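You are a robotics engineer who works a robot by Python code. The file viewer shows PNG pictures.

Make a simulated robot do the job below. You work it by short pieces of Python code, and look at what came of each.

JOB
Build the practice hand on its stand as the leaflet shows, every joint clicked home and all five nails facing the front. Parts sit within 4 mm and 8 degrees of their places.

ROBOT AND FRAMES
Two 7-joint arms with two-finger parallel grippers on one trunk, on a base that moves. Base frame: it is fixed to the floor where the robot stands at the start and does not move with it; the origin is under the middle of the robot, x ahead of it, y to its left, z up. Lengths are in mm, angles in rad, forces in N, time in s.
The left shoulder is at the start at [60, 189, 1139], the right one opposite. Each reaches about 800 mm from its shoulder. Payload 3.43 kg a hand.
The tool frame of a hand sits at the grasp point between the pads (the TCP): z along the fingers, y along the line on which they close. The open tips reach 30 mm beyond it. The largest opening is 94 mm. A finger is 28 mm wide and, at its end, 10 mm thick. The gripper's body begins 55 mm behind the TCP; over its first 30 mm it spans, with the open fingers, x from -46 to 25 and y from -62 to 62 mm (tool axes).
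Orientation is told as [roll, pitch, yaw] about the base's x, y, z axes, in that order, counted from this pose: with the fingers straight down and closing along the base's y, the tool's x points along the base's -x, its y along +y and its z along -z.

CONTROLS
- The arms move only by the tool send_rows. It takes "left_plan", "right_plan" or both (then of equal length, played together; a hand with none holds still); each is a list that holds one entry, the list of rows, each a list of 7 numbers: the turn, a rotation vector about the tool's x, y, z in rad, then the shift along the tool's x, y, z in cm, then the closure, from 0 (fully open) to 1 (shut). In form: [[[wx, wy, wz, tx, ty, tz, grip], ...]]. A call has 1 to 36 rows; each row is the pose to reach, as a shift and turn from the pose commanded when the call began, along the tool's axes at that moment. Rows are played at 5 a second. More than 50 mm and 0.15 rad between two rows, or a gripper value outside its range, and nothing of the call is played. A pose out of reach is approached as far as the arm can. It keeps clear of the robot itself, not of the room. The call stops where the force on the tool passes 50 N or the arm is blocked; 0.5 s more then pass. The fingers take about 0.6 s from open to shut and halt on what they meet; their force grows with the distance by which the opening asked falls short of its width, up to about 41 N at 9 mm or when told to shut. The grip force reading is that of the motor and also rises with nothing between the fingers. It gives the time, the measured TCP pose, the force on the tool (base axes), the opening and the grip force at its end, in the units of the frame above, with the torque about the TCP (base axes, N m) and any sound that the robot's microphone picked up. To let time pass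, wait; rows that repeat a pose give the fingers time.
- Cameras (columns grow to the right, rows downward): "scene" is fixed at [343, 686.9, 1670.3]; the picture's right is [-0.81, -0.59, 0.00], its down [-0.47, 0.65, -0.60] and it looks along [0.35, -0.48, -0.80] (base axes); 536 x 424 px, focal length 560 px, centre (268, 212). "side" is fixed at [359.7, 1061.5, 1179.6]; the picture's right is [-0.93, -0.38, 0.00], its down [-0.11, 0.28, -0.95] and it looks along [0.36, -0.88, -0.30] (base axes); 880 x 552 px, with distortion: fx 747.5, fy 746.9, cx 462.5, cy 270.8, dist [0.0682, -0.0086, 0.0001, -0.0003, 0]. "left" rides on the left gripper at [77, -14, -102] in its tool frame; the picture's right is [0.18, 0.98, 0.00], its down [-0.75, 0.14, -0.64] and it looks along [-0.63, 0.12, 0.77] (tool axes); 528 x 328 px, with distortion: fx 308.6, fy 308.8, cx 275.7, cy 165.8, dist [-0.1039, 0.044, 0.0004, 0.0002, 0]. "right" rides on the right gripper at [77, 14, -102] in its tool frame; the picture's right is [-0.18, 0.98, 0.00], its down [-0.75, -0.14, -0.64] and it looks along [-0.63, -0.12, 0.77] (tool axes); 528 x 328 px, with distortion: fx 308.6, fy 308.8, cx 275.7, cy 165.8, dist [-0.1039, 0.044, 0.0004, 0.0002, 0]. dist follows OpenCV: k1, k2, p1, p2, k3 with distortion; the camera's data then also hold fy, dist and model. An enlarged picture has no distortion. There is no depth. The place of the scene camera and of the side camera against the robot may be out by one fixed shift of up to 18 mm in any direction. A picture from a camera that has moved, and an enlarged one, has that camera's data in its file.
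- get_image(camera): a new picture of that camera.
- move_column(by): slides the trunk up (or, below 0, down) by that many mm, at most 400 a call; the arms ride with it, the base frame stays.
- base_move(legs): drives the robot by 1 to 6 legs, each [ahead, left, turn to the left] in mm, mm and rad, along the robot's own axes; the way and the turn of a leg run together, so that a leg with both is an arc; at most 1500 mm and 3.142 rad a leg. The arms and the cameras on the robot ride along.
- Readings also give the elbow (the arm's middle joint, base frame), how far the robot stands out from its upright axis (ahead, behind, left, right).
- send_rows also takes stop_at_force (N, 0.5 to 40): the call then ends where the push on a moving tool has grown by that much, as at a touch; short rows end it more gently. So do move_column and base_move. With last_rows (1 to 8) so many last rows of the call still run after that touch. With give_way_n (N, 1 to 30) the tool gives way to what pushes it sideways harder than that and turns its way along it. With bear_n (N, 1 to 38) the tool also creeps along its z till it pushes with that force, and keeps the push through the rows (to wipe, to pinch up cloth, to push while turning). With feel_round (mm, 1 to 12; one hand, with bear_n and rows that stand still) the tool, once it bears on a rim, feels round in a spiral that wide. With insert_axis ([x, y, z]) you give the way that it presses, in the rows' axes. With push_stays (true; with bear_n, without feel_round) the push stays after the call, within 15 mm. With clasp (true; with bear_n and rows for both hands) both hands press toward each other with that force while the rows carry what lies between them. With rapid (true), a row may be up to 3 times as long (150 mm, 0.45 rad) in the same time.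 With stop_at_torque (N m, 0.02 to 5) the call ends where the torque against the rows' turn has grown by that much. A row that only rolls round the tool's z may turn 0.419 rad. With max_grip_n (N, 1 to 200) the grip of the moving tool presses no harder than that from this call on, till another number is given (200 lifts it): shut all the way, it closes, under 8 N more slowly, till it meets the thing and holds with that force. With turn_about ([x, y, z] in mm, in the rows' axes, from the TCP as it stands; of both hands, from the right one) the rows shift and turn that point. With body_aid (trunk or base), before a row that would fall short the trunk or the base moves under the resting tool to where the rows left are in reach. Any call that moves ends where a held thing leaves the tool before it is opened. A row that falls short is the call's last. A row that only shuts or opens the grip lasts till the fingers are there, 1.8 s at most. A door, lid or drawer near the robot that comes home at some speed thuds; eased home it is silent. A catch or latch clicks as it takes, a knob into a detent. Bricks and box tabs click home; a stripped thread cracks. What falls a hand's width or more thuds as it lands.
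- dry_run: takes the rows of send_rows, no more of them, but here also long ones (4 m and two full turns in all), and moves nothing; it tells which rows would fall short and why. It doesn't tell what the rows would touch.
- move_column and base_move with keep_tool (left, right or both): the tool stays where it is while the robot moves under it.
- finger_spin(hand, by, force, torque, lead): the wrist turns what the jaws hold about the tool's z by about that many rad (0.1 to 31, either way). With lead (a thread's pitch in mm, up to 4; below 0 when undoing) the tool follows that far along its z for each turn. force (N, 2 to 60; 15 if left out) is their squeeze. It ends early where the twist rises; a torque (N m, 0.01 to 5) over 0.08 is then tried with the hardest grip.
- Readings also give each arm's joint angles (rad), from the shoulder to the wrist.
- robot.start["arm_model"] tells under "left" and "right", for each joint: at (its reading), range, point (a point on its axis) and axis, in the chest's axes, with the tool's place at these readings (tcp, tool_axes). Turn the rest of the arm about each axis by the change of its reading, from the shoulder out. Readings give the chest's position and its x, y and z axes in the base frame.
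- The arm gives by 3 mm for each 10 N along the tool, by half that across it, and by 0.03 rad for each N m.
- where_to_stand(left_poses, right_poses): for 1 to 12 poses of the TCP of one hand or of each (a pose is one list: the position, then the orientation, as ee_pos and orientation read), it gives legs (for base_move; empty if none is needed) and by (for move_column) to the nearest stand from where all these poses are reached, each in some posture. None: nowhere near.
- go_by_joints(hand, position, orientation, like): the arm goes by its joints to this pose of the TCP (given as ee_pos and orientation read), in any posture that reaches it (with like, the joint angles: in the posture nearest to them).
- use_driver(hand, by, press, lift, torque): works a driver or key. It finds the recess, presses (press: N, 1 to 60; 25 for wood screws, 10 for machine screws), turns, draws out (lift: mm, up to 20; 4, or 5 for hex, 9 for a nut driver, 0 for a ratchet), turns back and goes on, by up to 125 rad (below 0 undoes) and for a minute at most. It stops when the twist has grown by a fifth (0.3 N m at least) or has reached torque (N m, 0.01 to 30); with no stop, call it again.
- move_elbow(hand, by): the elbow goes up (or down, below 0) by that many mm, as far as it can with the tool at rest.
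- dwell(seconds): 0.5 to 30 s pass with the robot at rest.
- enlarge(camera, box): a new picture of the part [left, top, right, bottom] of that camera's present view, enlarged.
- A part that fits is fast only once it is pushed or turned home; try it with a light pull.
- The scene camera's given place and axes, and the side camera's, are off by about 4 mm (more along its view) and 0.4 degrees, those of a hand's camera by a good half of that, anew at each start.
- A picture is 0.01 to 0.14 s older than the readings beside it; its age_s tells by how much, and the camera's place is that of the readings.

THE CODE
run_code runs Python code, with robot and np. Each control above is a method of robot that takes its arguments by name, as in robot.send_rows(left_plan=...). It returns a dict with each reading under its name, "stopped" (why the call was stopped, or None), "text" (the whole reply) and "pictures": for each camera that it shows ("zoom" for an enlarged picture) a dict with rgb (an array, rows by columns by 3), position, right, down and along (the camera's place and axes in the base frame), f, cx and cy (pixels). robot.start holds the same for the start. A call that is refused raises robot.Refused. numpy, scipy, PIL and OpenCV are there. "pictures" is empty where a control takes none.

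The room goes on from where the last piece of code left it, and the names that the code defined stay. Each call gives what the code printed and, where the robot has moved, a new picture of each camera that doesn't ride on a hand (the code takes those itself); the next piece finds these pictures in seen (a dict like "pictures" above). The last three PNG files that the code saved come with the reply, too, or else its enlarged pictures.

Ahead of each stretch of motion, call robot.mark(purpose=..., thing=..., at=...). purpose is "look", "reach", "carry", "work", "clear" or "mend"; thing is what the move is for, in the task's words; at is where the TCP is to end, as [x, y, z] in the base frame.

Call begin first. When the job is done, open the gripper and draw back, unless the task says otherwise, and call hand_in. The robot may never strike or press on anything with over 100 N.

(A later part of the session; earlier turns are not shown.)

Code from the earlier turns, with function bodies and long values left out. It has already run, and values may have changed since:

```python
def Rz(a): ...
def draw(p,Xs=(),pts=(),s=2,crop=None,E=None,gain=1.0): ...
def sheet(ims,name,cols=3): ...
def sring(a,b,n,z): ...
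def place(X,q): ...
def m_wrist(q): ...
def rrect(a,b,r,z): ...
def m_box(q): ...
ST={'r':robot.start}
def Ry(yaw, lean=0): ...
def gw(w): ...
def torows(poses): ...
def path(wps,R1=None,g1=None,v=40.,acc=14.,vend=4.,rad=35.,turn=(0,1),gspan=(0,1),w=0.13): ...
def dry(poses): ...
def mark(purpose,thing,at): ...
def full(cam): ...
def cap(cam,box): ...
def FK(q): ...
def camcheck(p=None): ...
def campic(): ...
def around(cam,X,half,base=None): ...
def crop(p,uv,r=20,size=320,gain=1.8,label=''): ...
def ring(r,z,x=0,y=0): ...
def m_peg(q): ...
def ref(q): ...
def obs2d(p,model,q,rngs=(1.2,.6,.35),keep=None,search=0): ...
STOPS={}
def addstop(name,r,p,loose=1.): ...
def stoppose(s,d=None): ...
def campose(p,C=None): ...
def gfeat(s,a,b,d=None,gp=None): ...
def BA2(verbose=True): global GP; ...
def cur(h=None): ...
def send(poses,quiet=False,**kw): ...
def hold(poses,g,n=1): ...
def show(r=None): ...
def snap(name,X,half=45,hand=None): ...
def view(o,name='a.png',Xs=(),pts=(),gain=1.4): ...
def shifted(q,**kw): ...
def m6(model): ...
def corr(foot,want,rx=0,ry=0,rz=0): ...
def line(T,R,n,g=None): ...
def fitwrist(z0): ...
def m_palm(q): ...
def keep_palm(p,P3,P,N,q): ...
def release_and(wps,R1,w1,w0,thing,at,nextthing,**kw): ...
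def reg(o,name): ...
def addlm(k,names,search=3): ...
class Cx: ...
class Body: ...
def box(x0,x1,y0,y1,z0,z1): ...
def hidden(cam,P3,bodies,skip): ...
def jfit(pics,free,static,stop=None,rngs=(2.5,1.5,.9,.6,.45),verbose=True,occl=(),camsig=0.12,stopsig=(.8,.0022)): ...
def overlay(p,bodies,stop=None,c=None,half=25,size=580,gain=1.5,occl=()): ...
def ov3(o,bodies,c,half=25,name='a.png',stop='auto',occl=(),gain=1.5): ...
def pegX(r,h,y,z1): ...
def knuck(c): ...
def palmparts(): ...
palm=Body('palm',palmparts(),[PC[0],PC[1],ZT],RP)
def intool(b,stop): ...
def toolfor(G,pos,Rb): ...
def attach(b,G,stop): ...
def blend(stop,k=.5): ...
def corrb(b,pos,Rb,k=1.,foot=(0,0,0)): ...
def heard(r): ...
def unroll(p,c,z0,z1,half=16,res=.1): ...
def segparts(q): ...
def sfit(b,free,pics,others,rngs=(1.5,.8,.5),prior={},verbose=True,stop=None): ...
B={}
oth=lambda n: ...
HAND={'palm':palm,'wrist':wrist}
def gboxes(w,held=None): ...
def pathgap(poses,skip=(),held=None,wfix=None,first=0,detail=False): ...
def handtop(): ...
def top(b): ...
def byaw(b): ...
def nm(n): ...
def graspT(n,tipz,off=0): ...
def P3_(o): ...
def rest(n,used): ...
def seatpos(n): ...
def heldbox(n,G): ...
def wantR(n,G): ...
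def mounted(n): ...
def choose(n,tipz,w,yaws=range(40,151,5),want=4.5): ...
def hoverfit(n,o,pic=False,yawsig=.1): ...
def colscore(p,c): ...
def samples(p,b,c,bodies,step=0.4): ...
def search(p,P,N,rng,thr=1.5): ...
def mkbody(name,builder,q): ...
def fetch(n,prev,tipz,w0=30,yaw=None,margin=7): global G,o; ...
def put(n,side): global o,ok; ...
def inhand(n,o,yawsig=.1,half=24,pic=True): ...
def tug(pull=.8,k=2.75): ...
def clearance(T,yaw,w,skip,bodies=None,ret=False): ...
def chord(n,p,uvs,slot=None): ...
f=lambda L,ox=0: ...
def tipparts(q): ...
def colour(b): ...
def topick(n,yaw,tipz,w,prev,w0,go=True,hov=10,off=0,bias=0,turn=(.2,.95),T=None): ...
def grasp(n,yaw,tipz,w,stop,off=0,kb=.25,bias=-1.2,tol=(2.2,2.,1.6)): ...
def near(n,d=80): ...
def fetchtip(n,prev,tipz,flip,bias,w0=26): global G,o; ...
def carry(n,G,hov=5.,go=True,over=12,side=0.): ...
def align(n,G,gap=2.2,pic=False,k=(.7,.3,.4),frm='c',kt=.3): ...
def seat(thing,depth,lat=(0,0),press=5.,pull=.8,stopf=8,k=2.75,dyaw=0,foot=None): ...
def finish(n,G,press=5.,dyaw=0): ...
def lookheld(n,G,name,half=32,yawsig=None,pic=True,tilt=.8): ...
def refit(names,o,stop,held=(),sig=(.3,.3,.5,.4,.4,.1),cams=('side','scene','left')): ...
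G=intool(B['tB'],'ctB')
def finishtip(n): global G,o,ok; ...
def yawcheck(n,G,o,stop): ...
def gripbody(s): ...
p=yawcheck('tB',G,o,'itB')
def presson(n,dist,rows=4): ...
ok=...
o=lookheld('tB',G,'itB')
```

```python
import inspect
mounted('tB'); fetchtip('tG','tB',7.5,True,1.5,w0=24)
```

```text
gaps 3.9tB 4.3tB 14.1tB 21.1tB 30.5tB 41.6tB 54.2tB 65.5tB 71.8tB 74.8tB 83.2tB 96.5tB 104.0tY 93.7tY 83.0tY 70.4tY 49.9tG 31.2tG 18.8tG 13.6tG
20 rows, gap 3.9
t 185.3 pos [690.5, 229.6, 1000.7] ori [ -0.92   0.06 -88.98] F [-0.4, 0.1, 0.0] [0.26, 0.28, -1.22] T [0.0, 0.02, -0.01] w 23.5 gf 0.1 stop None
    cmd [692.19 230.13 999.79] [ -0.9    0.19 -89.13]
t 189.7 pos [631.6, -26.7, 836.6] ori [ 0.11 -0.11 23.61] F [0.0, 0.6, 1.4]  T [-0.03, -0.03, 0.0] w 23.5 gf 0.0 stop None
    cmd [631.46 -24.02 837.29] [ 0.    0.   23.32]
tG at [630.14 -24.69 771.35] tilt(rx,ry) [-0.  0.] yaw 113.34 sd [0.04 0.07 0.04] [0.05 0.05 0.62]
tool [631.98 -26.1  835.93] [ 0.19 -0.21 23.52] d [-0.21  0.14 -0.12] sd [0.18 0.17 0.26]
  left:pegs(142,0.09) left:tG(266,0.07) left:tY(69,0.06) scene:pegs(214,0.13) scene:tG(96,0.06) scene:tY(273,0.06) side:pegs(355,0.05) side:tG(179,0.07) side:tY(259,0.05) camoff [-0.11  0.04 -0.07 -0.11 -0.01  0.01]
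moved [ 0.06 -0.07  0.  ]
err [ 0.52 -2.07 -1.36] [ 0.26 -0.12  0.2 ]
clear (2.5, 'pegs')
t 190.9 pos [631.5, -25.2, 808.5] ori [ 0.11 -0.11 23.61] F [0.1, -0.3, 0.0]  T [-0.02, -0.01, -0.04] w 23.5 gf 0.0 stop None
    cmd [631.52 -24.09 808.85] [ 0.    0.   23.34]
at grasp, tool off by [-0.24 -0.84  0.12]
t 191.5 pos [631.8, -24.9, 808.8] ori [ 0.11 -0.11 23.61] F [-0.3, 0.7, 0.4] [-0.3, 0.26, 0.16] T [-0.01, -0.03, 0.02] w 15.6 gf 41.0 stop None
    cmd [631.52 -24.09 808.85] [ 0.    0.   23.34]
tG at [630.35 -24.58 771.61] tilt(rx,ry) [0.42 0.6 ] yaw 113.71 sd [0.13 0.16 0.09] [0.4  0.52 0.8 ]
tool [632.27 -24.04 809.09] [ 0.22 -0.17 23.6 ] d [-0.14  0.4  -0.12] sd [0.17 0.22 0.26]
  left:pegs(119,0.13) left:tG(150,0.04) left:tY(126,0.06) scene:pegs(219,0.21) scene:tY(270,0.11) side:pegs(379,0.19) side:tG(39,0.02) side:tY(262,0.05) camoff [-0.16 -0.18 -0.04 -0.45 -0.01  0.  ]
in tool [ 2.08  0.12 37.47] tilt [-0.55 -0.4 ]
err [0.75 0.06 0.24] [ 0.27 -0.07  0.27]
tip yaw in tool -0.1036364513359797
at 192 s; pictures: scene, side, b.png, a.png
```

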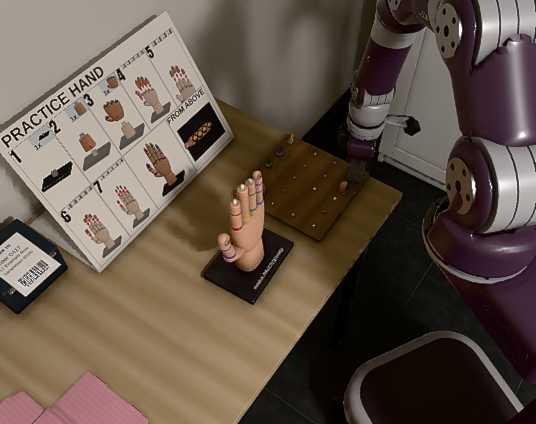

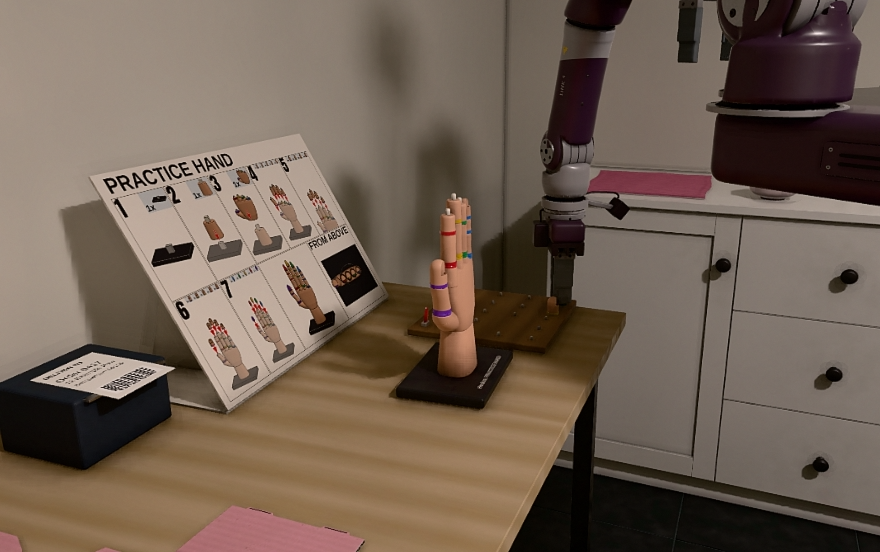

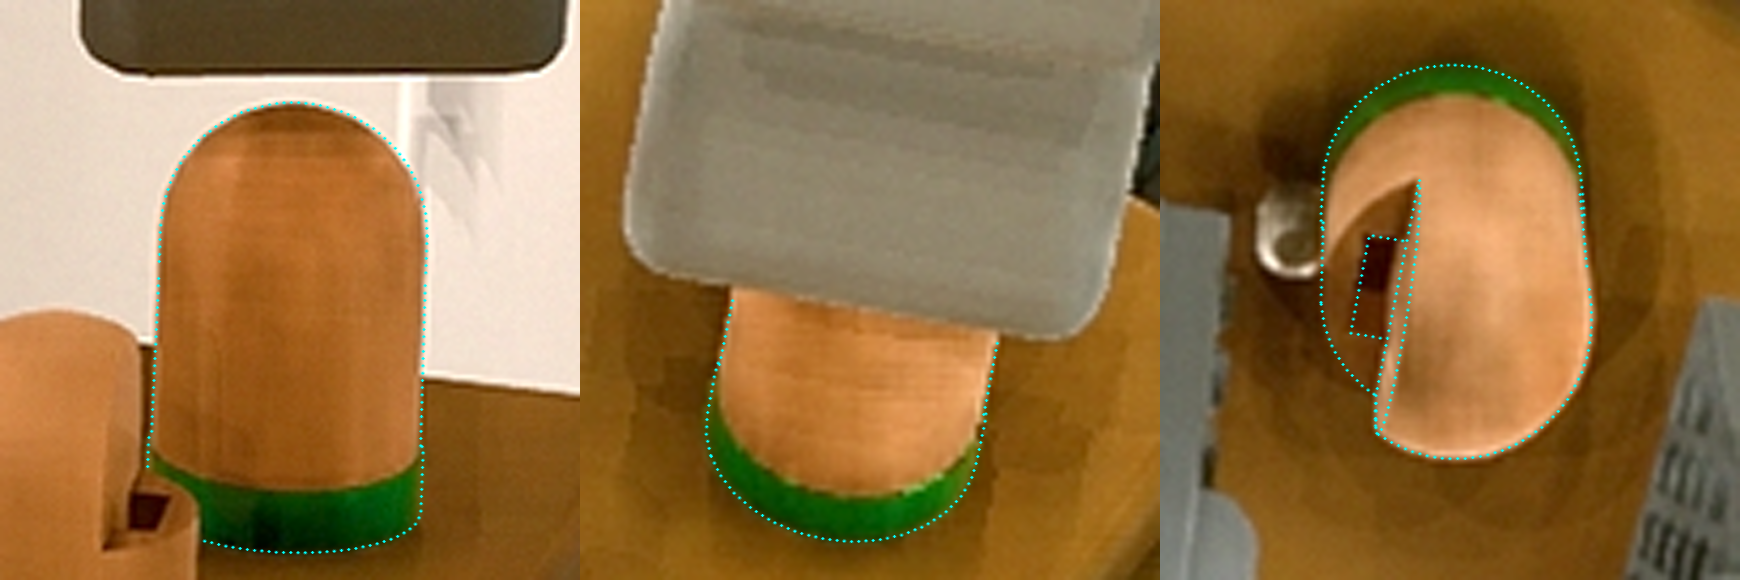

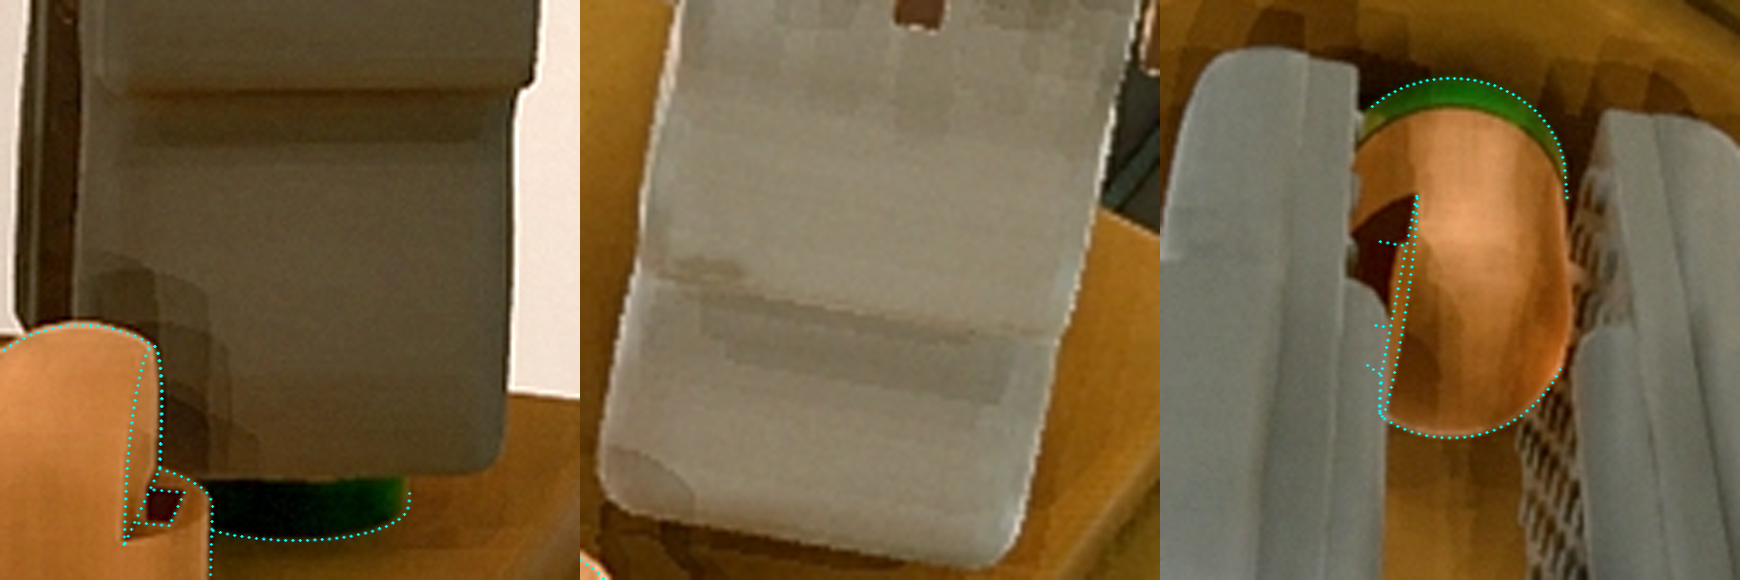

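```python
o=carry('tG',G,side=-1); G=intool(B['tG'],'ctG')
```

```text
gaps 14.6tY 14.7tY 21.3tY 40.6tY 56.2tY 67.4tY 77.8tY 89.1tY 101.3tY 100.4tB 90.8tB 85.8tB 83.7tB 80.2tB 69.6tB 56.6tB 44.2tB 34.2tB 29.9mG 20.9mY 10.5mG 4.9mG
22 rows 4.9
t 196.4 pos [691.7, 249.7, 1032.1] ori [ -0.4   -0.74 -85.08] F [-0.2, -0.3, -0.6]  T [-0.01, 0.0, 0.04] w 15.6 gf 41.3 stop None
    cmd [ 690.72  249.39 1033.86] [ -0.4   -0.55 -84.9 ]
tG at [692.51 250.84 994.97] tilt(rx,ry) [ 0.09 -0.13] yaw 5.18 sd [0.09 0.1  0.08] [0.57 0.34 0.53]
tool [ 692.81  249.06 1031.79] [ -0.24  -0.72 -85.02] d [ 0.37 -0.09  0.16] sd [0.15 0.19 0.39]
  left:mG(52,0.16) left:mR(50,0.08) left:mY(206,0.11) left:pB(20,0.26) left:pG(15,0.18) left:pY(56,0.16) left:palm(108,0.10) left:tG(132,0.15) scene:mB(64,0.04) scene:mG(110,0.06) scene:mR(151,0.11) scene:mY(224,0.07) scene:pB(61,0.10) scene:pG(52,0.04) scene:pY(42,0.03) scene:palm(58,0.06) scene:tB(82,0.03) scene:tG(88,0.05) side:mB(58,0.03) side:mG(115,0.04) side:mR(192,0.04) side:mY(187,0.04) side:pB(4,0.05) side:pG(32,0.04) side:pY(36,0.03) side:tB(135,0.10) side:tG(152,0.04) camoff [-0.02  0.01  0.06 -0.06 -0.01 -0.01]
in tool [ 2.26  0.01 36.8 ] was [ 2.08  0.12 37.47] yaw in tool [-0.2 -0.1]
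err [ 2.09 -0.33 -2.07] [-0.15 -0.17 -0.12]
foot - seat [ 2.18 -1.25 11.  ]
at 196 s; pictures: scene, side, a.png
```

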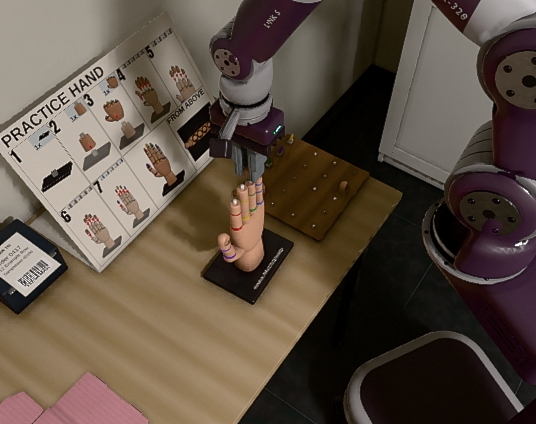

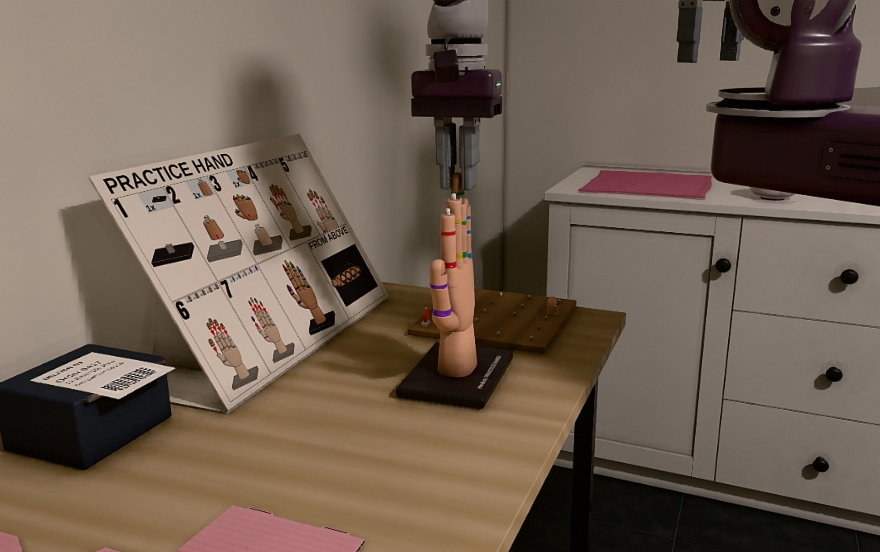

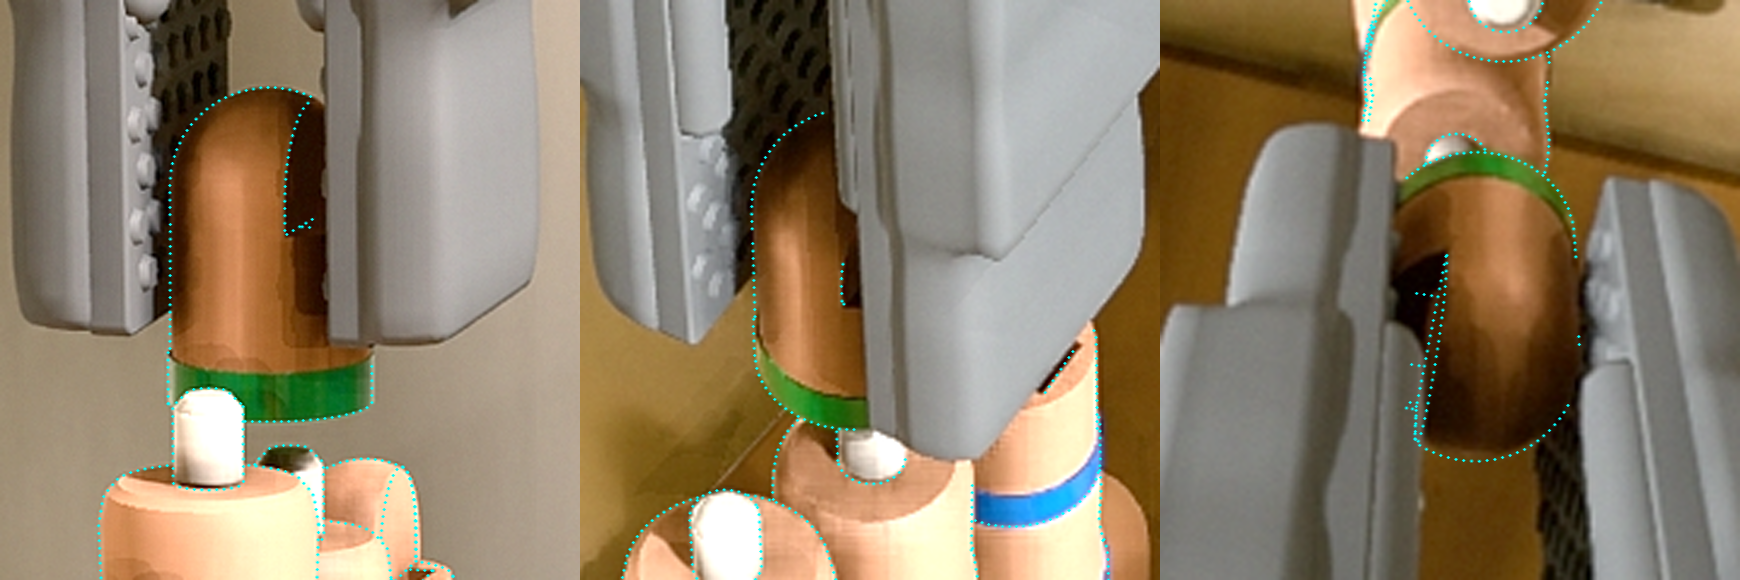

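```python
print(HAND['tB'].info())
refit(['tB'],o,'ctG',held=[B['tG']],sig=(.2,.2,.3,.3,.3,4),cams=('side','scene'))
def seat2(thing,depth,lat=(0,0),dyaw=0,foot=None,det=3.6,over=5.,stopf=8):
    t,R=cur();g=ST['g']
    if dyaw: Q=Rz(np.radians(dyaw));t=foot+Q@(t-foot);R=Q@R
    t1=t+[lat[0],lat[1],0];mark('work',thing,t1-[0,0,depth]);z0=stoppose(STOPS[list(STOPS)[-1]])[0][2]
    d1=depth-det;n=max(int(np.ceil((d1-.6)/3.)),1);ds=[0.6]+list(np.linspace(0.6,d1,n+1)[1:])
    r=send([(t1-[0,0,d],R,g) for d in ds],stop_at_force=stopf);s=heard(r)
    if r['stopped'] and not s: ST['cmd']=(ST['cmd'][0],R);print('STOPPED on the way in');return False
    if not s:
        r=send([(t1-[0,0,d],R,g) for d in np.linspace(d1,depth+over,5)[1:]]);s+=heard(r)
        if not s: print('no snap');return False
    return tug()
def finishtip(n):
    global o,G,ok
    o=align(n,G);G=intool(B[n],'a'+n);dy=byaw(palm)-byaw(B[n]);b=B[n];f,pt=seatpos(n);e=b.t-f;ok=False
    if np.linalg.norm(e[:2])>2.0 or e[2]<7.3 and np.linalg.norm(e[:2])>1.1: print('too far off');return
    ok=seat2(nm(n),e[2],lat=-.7*e[:2],dyaw=.6*dy if abs(dy)>1.2 else 0,foot=b.t)
    o=lookheld(n,G,'i'+n,yawsig=3,half=24)
finishtip('tG')
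```

```text
tB at [692.44 230.07 961.04] tilt(rx,ry) [-0.  0.] yaw 8.97
tB at [692.41 230.05 961.05] tilt(rx,ry) [-0.09  0.25] yaw 5.11 moved [-0.03 -0.01  0.02]
t 197.2 pos [689.3, 250.9, 1030.2] ori [ -0.4   -0.74 -85.08] F [0.0, 0.1, 0.7]  T [0.0, 0.02, -0.04] w 15.6 gf 40.6 stop None
    cmd [ 689.78  250.58 1031.67] [ -0.44  -0.58 -84.88]
tG at [690.24 252.72 992.66] tilt(rx,ry) [-0.74 -0.48] yaw 5.36 sd [0.11 0.1  0.08] [0.52 0.35 0.54]
tool [ 690.27  251.22 1030.21] [ -0.23  -0.76 -84.95] d [0.93 0.31 0.42] sd [0.15 0.19 0.37]
  left:mG(32,0.13) left:mR(79,0.06) left:mY(224,0.14) left:pB(15,0.36) left:pG(13,0.51) left:pY(61,0.22) left:palm(118,0.12) left:tB(3,0.35) left:tG(146,0.17) scene:mB(64,0.05) scene:mG(76,0.05) scene:mR(154,0.10) scene:mY(225,0.07) scene:pB(66,0.11) scene:pG(75,0.05) scene:pY(50,0.03) scene:palm(79,0.07) scene:tB(54,0.03) scene:tG(91,0.08) side:mB(58,0.03) side:mG(103,0.04) side:mR(210,0.03) side:mY(188,0.04) side:pB(7,0.02) side:pG(35,0.03) side:pR(5,0.05) side:pY(39,0.03) side:tB(152,0.07) side:tG(140,0.05) camoff [-0.03  0.02  0.06 -0.06 -0.02 -0.01]
in tool [ 2.    0.26 37.52] was [ 2.26  0.01 36.8 ] yaw in tool [-0.3 -0.2]
err [ 0.49  0.64 -1.46] [-0.17 -0.22 -0.06]
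foot - seat [-0.09  0.64  8.69]
t 198.2 pos [690.5, 251.2, 1027.3] ori [ -0.4   -0.74 -85.08] F [0.9, -1.7, 3.7]  T [-0.03, 0.0, -0.01] w 15.6 gf 41.1 stop None
    cmd [ 689.84  250.14 1026.58] [ -0.44  -0.58 -84.88]
t 199.1 pos [690.0, 251.7, 1020.7] ori [ -0.23  -0.69 -85.03] F [-0.2, -0.8, 8.2]  T [0.0, -0.01, 0.0] w 15.6 gf 40.5 stop None
    ['heard: snap']
    cmd [ 689.84  250.14 1017.98] [ -0.44  -0.58 -84.88]
t 199.6 pos [690.3, 252.0, 1020.8] ori [ -0.46  -0.8  -84.97] F [-0.2, -1.7, -0.5]  T [-0.09, -0.01, -0.03] w 15.6 gf 40.9 stop None
    cmd [ 689.84  250.14 1021.43] [ -0.44  -0.58 -84.88]
t 200.1 pos [690.1, 252.0, 1020.8] ori [ -0.4   -0.74 -85.03] F [-0.5, -1.6, -1.1]  T [-0.06, -0.02, -0.01] w 15.6 gf 40.9 stop None
    cmd [ 689.84  250.14 1022.28] [ -0.44  -0.58 -84.88]
pull -1.1 unclear
tG at [690.51 252.39 984.05] tilt(rx,ry) [-0.48 -0.6 ] yaw 5.41 sd [0.11 0.13 0.08] [0.55 0.35 0.53]
tool [ 690.59  250.72 1021.42] [ -0.24  -0.83 -84.93] d [ 0.14 -0.14  0.59] sd [0.14 0.16 0.26]
  left:mG(23,0.18) left:mR(95,0.05) left:mY(225,0.13) left:pB(10,0.38) left:pG(22,0.31) left:pY(65,0.11) left:palm(123,0.13) left:tB(28,0.10) left:tG(144,0.17) scene:mB(64,0.03) scene:mG(45,0.07) scene:mR(177,0.13) scene:mY(222,0.07) scene:pB(61,0.17) scene:pG(68,0.05) scene:pR(19,0.09) scene:pY(59,0.04) scene:palm(108,0.08) scene:tB(28,0.05) scene:tG(87,0.07) side:mB(57,0.03) side:mG(71,0.05) side:mR(233,0.03) side:mY(195,0.03) side:pB(33,0.05) side:pG(62,0.04) side:pR(58,0.02) side:pY(64,0.06) side:tB(107,0.05) side:tG(113,0.03) camoff [-0.09  0.06 -0.05  0.16 -0.   -0.02]
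in tool [ 2.22  0.23 37.34] was [ 2.    0.26 37.52] yaw in tool [-0.34 -0.3 ]
err [ 0.75  0.58 -0.87] [-0.23 -0.22 -0.04]
foot - seat [0.17 0.31 0.07]
at 200 s; pictures: scene, side, a.png
```

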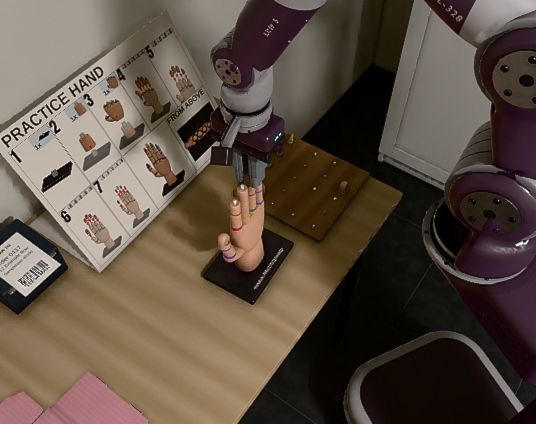

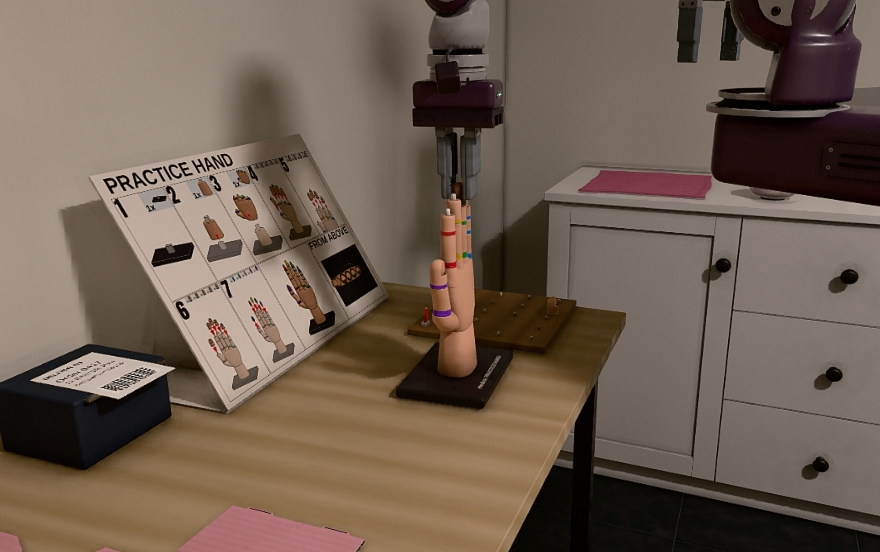

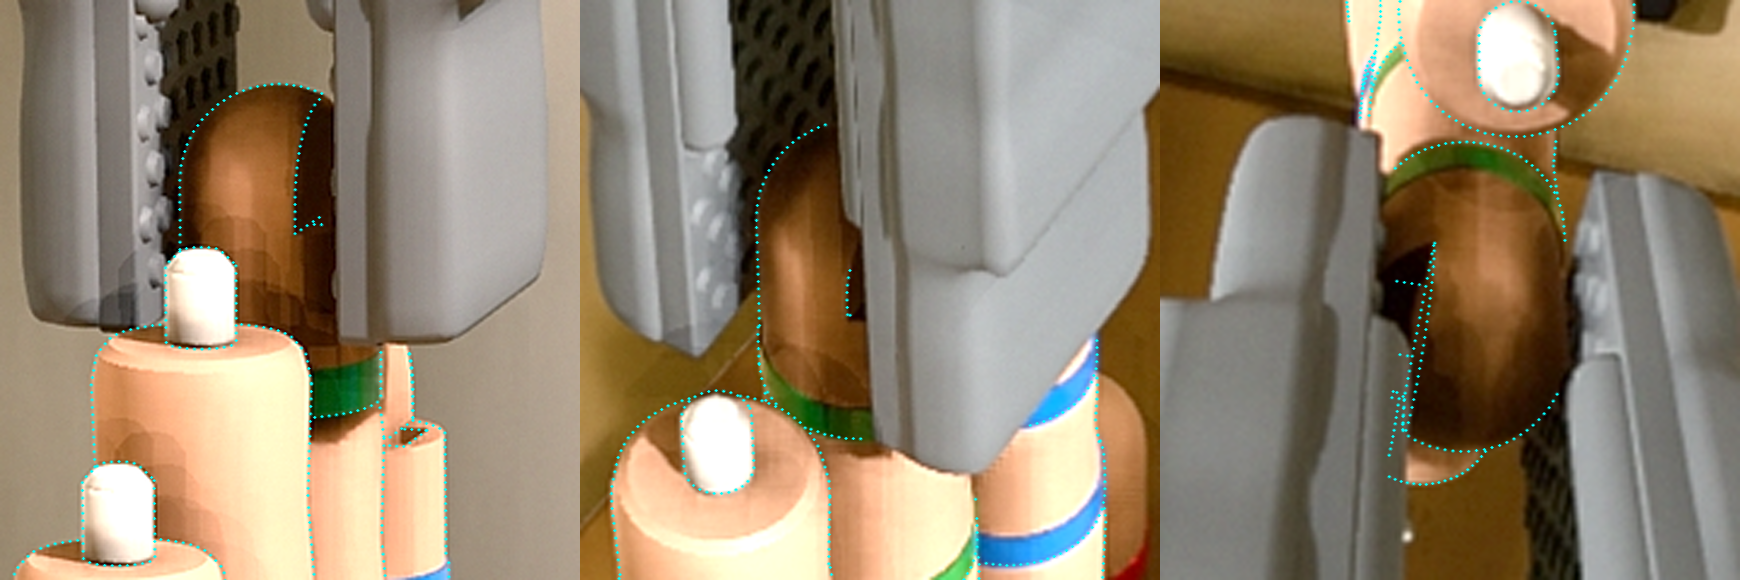

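```python
t,R=cur();mark('work',nm('tG'),t+[0,0,1.3]);r=send([(t+[0,0,1.3],R,1.0)]*2)
if r['left_wrist_force'][2]<-2:
    ST['cmd']=(t,R);mounted('tG'); fetchtip('tY','tG',6.5,True,-1.5,w0=25)
```

```text
t 200.6 pos [690.1, 252.0, 1020.8] ori [ -0.52  -0.74 -85.03] F [0.3, -1.8, -3.9]  T [-0.05, -0.01, -0.02] w 15.6 gf 40.6 stop None
    cmd [ 689.84  250.14 1023.58] [ -0.44  -0.58 -84.88]
gaps 3.8tG 4.3tG 14.1tG 24.2tG 39.3tB 50.0tB 66.8tG 66.5tG 72.9tB 77.2tY 52.2tY 32.1tY 19.2tY 13.7tY
14 rows, gap 3.8
t 201.6 pos [690.0, 251.3, 1021.4] ori [ -0.46  -0.92 -85.08] F [0.2, 0.4, 0.0] [0.5, -0.65, -0.18] T [0.01, -0.01, -0.01] w 25.2 gf 0.0 stop None
    cmd [ 690.21  250.43 1022.6 ] [ -0.44  -0.58 -84.88]
t 205.0 pos [632.9, 23.1, 837.5] ori [ -0.06   0.11 -83.59] F [-0.6, 0.4, 0.8]  T [0.03, 0.03, 0.0] w 25.2 gf 0.0 stop None
    cmd [632.39  22.63 838.3 ] [  0.     0.   -83.54]
tY at [632.63  20.87 771.36] tilt(rx,ry) [ 0. -0.] yaw 7.10 sd [0.04 0.08 0.04] [0.05 0.05 0.3 ]
tool [633.4   22.55 838.42] [ -0.01   0.02 -83.69] d [0.21 0.25 0.46] sd [0.16 0.18 0.24]
  left:pegs(214,0.18) left:tY(208,0.05) scene:pegs(261,0.20) scene:tY(245,0.06) side:pegs(486,0.15) side:tY(267,0.04) camoff [-0.18 -0.07 -0.06 -0.38 -0.   -0.  ]
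moved [ 0.07 -0.27  0.01]
err [ 1.   -0.08  0.12] [ 0.02  0.01 -0.15]
clear (8.3, 'pegs')
t 206.4 pos [631.8, 21.8, 808.6] ori [ -0.11   0.   -83.19] F [0.1, 0.0, -0.6]  T [-0.04, -0.03, 0.0] w 25.2 gf 0.1 stop None
    cmd [632.45  22.36 807.86] [  0.    0.  -82.9]
at grasp, tool off by [-1.3   0.21  0.13]
t 207.0 pos [631.9, 21.1, 808.5] ori [  0.11  -0.29 -83.08] F [0.7, -0.4, 1.0] [0.02, -0.01, -0.28] T [-0.02, -0.01, 0.02] w 16.3 gf 41.0 stop None
    cmd [632.45  22.36 807.86] [  0.    0.  -82.9]
tY at [632.83  21.17 771.54] tilt(rx,ry) [ 0.1  -0.01] yaw 7.04 sd [0.09 0.13 0.11] [0.52 0.27 0.45]
tool [632.69  21.71 808.08] [  0.11  -0.4  -83.14] d [0.44 0.79 0.49] sd [0.15 0.18 0.27]
  left:pegs(165,0.17) left:tY(153,0.05) scene:pegs(267,0.25) scene:tY(85,0.09) side:pegs(443,0.15) side:tY(173,0.07) camoff [-0.15 -0.16 -0.04 -0.28 -0.01  0.  ]
in tool [-0.3   0.02 36.54] tilt [-0.49  0.08]
err [ 0.24 -0.65  0.22] [-0.38 -0.15 -0.24]
tip yaw in tool -0.18488582108491722
at 207 s; pictures: scene, side, b.png, a.png
```

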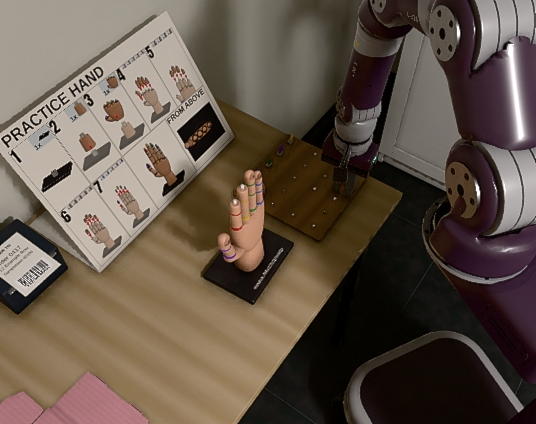

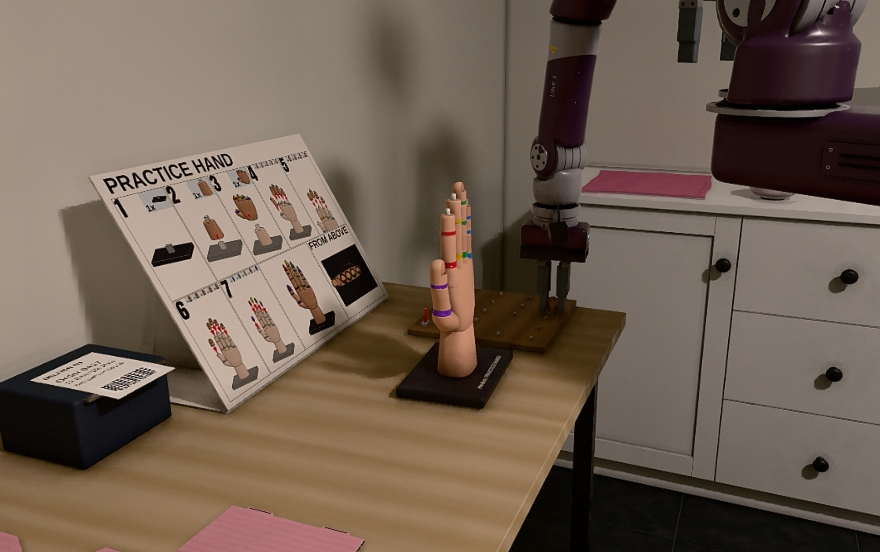

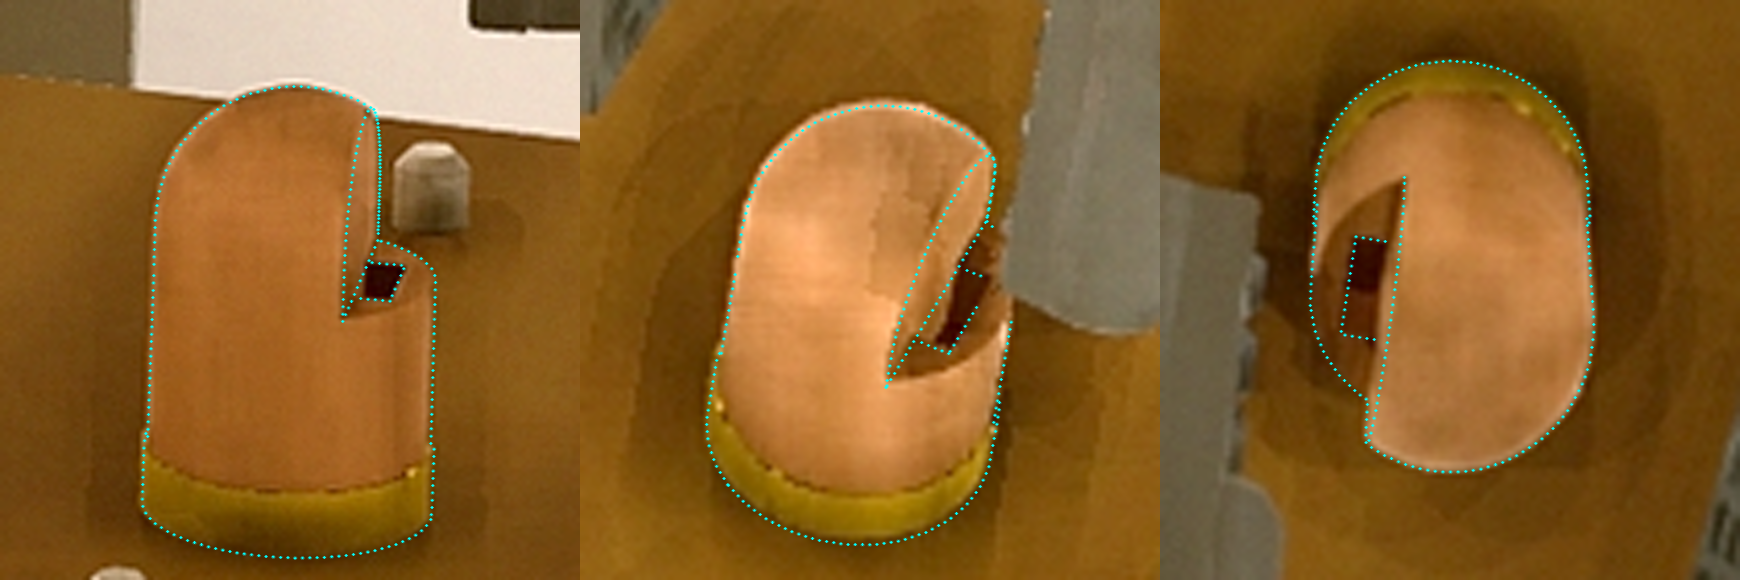

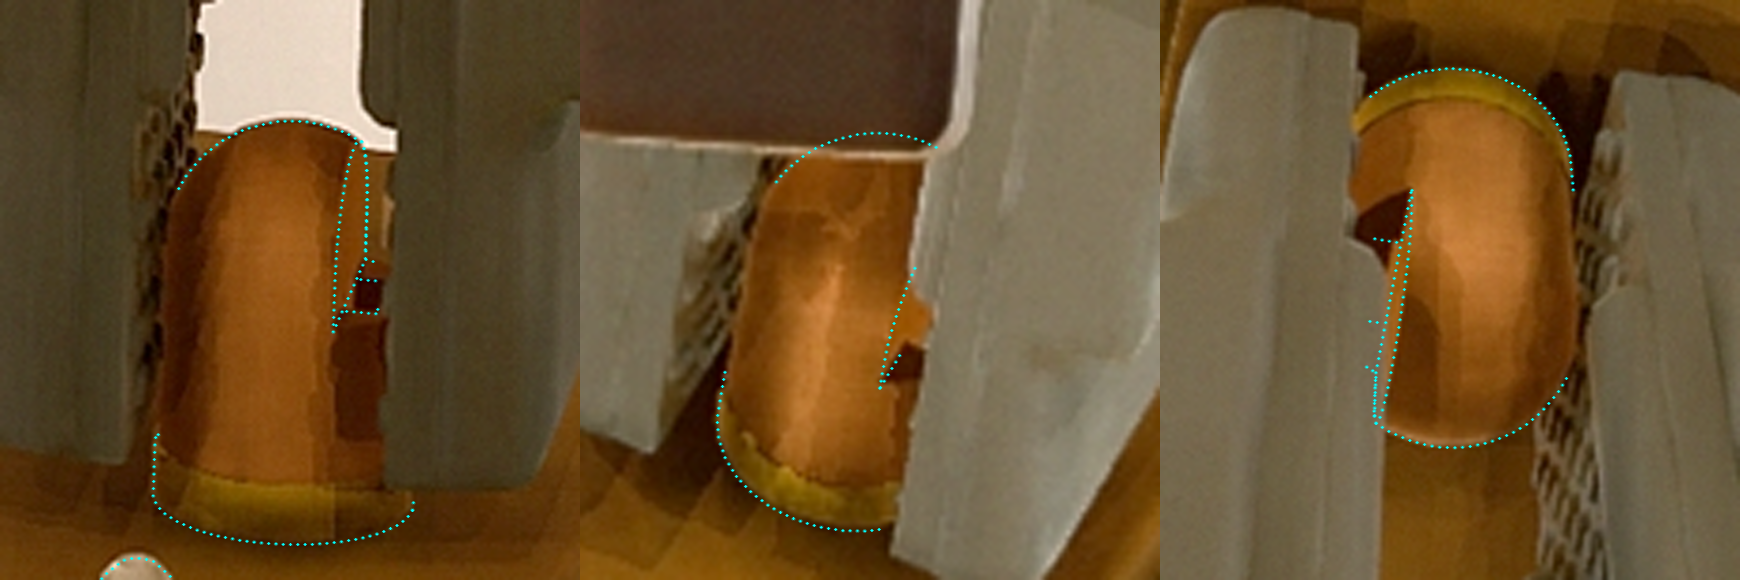

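```python
o=carry('tY',G,side=2); G=intool(B['tY'],'ctY')
```

```text
gaps 112.6palm 112.7palm 113.2palm 106.5tB 87.9tB 75.7tB 70.4tG 69.9tG 62.5tB 48.7tB 37.3tG 21.2tG 18.3tG 15.1tG 9.4tG 4.9mY
16 rows 4.9
t 210.7 pos [688.3, 276.6, 1043.0] ori [  0.11  -0.69 -84.86] F [0.6, -0.8, -0.2]  T [-0.01, 0.0, -0.02] w 16.3 gf 40.7 stop None
    cmd [ 688.09  276.53 1041.91] [  0.08  -0.49 -84.99]
tY at [ 688.69  274.84 1006.64] tilt(rx,ry) [-0.54 -0.26] yaw 4.74 sd [0.09 0.1  0.08] [0.5  0.33 0.55]
tool [ 688.6   275.48 1043.  ] [  0.18  -0.73 -84.84] d [ 0.15 -0.78  0.41] sd [0.15 0.2  0.28]
  left:mR(187,0.10) left:mY(77,0.12) left:pG(11,0.63) left:pR(47,0.14) left:pY(49,0.28) left:palm(138,0.19) left:tB(7,0.12) left:tG(18,0.04) left:tY(153,0.15) scene:mB(64,0.06) scene:mG(69,0.04) scene:mR(218,0.09) scene:mY(128,0.07) scene:pB(64,0.14) scene:pG(76,0.05) scene:pR(34,0.06) scene:pY(65,0.05) scene:palm(128,0.06) scene:tB(172,0.06) scene:tG(33,0.11) scene:tY(73,0.05) side:mB(35,0.02) side:mG(71,0.04) side:mR(169,0.03) side:mY(193,0.04) side:pG(20,0.04) side:pY(24,0.04) side:tB(123,0.05) side:tG(127,0.07) side:tY(167,0.04) camoff [-0.   -0.07  0.07 -0.02  0.   -0.02]
in tool [-0.18 -0.08 36.37] was [-0.3   0.02 36.54] yaw in tool [ 0.43 -0.18]
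err [ 0.51 -1.05  1.09] [-0.23 -0.12  0.15]
foot - seat [ 0.3   0.9  13.67]
at 211 s; pictures: scene, side, a.png
```

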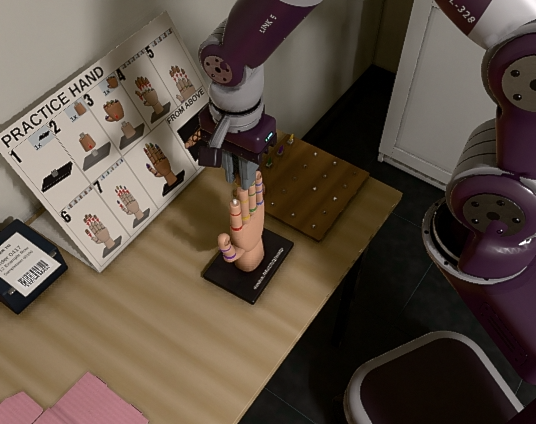

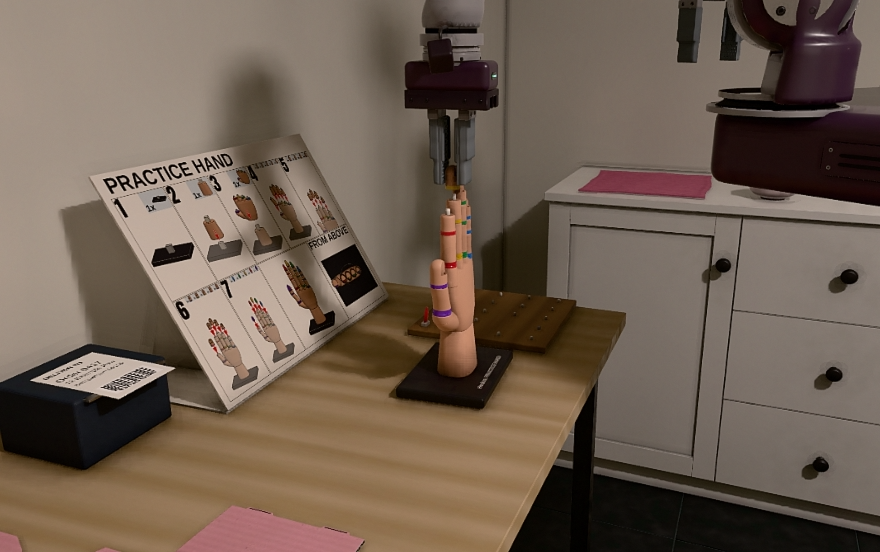

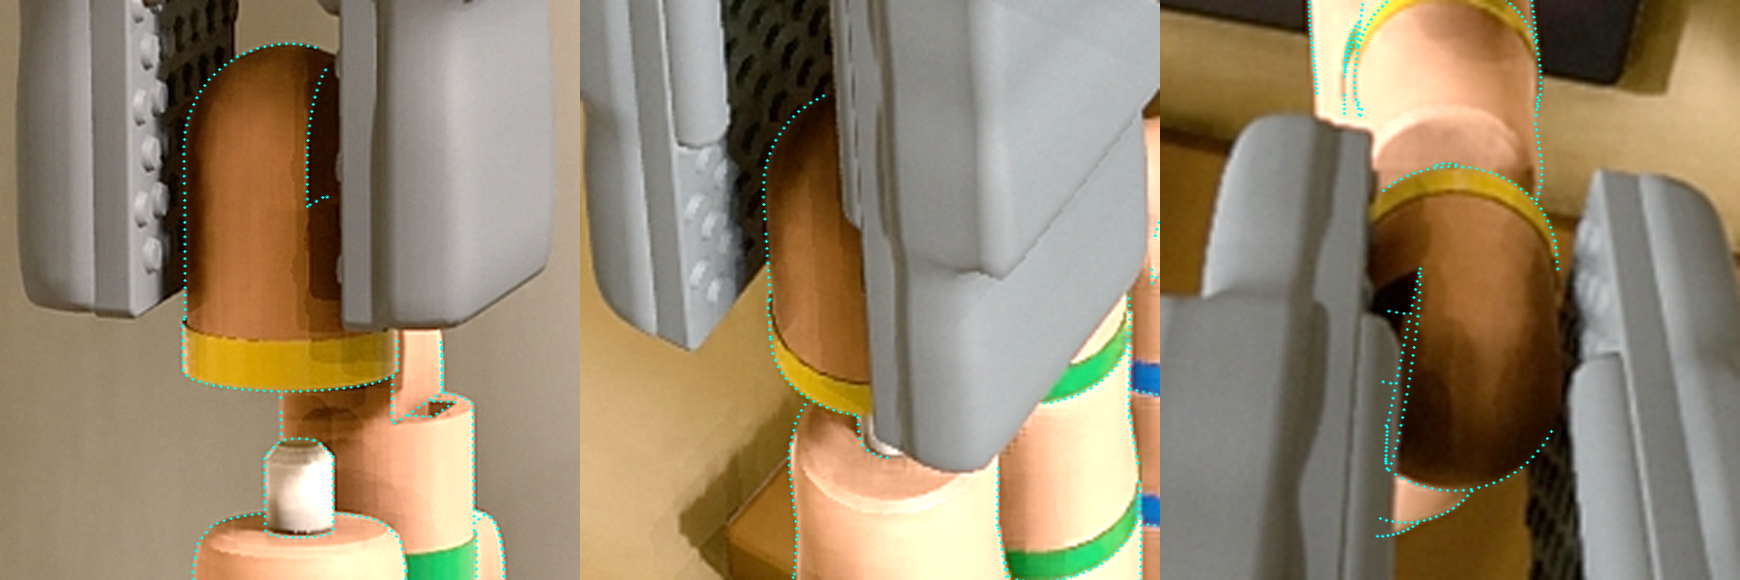

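```python
def tug(pull=.8,k=2.75):
    t3,R=cur();g=ST['g'];f=ST['r']['left_wrist_force'][2];up=f/k+2.2
    r=send([(t3+[0,0,d],R,g) for d in((up*.6,up,up) if up>3.5 else (up,up))])
    if -2.0<r['left_wrist_force'][2]: r=send([(cur()[0]+[0,0,(4.5+r['left_wrist_force'][2])/2.6],R,g)]*2)
    ok=r['left_wrist_force'][2]<-2.0;print('pull',r['left_wrist_force'][2],'holds' if ok else 'unclear');return ok
finishtip('tY')
```

```text
t 211.8 pos [689.0, 275.7, 1038.8] ori [  0.    -0.69 -84.34] F [-0.6, -0.1, -0.4]  T [0.03, -0.03, -0.01] w 16.3 gf 41.0 stop None
    cmd [ 688.19  275.21 1038.28] [  0.02  -0.32 -84.53]
tY at [ 688.48  274.01 1002.27] tilt(rx,ry) [-0.61 -0.29] yaw 5.16 sd [0.08 0.09 0.08] [0.51 0.33 0.58]
tool [ 688.39  274.58 1038.4 ] [  0.03  -0.75 -84.32] d [-0.23 -0.03 -0.  ] sd [0.15 0.2  0.28]
  left:mR(194,0.09) left:mY(60,0.13) left:pG(4,0.58) left:pR(51,0.18) left:pY(57,0.16) left:palm(148,0.24) left:tB(6,0.13) left:tG(29,0.11) left:tY(133,0.14) scene:mB(64,0.07) scene:mG(69,0.04) scene:mR(214,0.11) scene:mY(111,0.09) scene:pB(61,0.09) scene:pG(72,0.05) scene:pR(41,0.06) scene:pY(66,0.05) scene:palm(130,0.06) scene:tB(145,0.04) scene:tG(15,0.06) scene:tY(80,0.05) side:mB(46,0.03) side:mG(71,0.04) side:mR(186,0.04) side:mY(182,0.04) side:pB(1,0.09) side:pG(29,0.03) side:pY(33,0.04) side:tB(124,0.07) side:tG(80,0.06) side:tY(157,0.05) camoff [-0.01  0.03  0.06 -0.04  0.01 -0.  ]
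in tool [-0.11  0.01 36.13] was [-0.18 -0.08 36.37] yaw in tool [0.52 0.43]
err [ 0.2  -0.63  0.12] [-0.42 -0.05  0.21]
foot - seat [0.08 0.07 9.3 ]
t 212.7 pos [687.9, 275.1, 1033.3] ori [  0.11  -0.74 -84.34] F [0.2, -0.1, 4.1]  T [-0.02, -0.04, -0.02] w 16.3 gf 40.9 stop None
    cmd [ 688.13  275.16 1032.58] [  0.02  -0.32 -84.53]
t 213.6 pos [688.2, 276.5, 1028.9] ori [  0.11  -0.52 -84.4 ] F [-0.1, -0.5, 11.1]  T [0.0, -0.01, 0.02] w 16.3 gf 41.3 stop None
    ['heard: snap']
    cmd [ 688.13  275.16 1023.98] [  0.02  -0.32 -84.53]
t 214.3 pos [688.1, 276.6, 1028.9] ori [  0.06  -0.69 -84.34] F [1.6, -2.3, -2.6]  T [-0.04, -0.08, 0.0] w 16.3 gf 40.5 stop None
    cmd [ 688.13  275.16 1030.21] [  0.02  -0.32 -84.53]
pull -2.6 holds
tY at [688.26 273.85 993.  ] tilt(rx,ry) [-0.92 -0.26] yaw 5.30 sd [0.09 0.1  0.07] [0.46 0.33 0.57]
tool [ 688.11  274.67 1029.24] [  0.1   -0.76 -84.3 ] d [ 0.49 -0.51  0.32] sd [0.15 0.18 0.24]
  left:mR(188,0.09) left:mY(57,0.16) left:pG(8,0.56) left:pR(65,0.21) left:pY(61,0.10) left:palm(153,0.15) left:tB(1,0.32) left:tG(42,0.05) left:tY(150,0.14) scene:mB(64,0.06) scene:mG(54,0.03) scene:mR(215,0.14) scene:mY(84,0.04) scene:pB(63,0.11) scene:pG(67,0.05) scene:pR(68,0.07) scene:pY(86,0.08) scene:palm(182,0.11) scene:tB(91,0.04) scene:tY(67,0.07) side:mB(58,0.05) side:mG(71,0.04) side:mR(235,0.04) side:mY(99,0.07) side:pB(22,0.08) side:pG(50,0.03) side:pR(36,0.04) side:pY(53,0.06) side:tB(126,0.07) side:tG(33,0.08) side:tY(161,0.03) camoff [ 0.16  0.04  0.18  0.16 -0.01 -0.02]
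in tool [-0.34  0.   36.25] was [-0.11  0.01 36.13] yaw in tool [0.4  0.52]
err [-0.02 -0.5  -0.97] [-0.43 -0.12  0.23]
foot - seat [-0.14 -0.09  0.03]
at 214 s; pictures: scene, side, a.png
```

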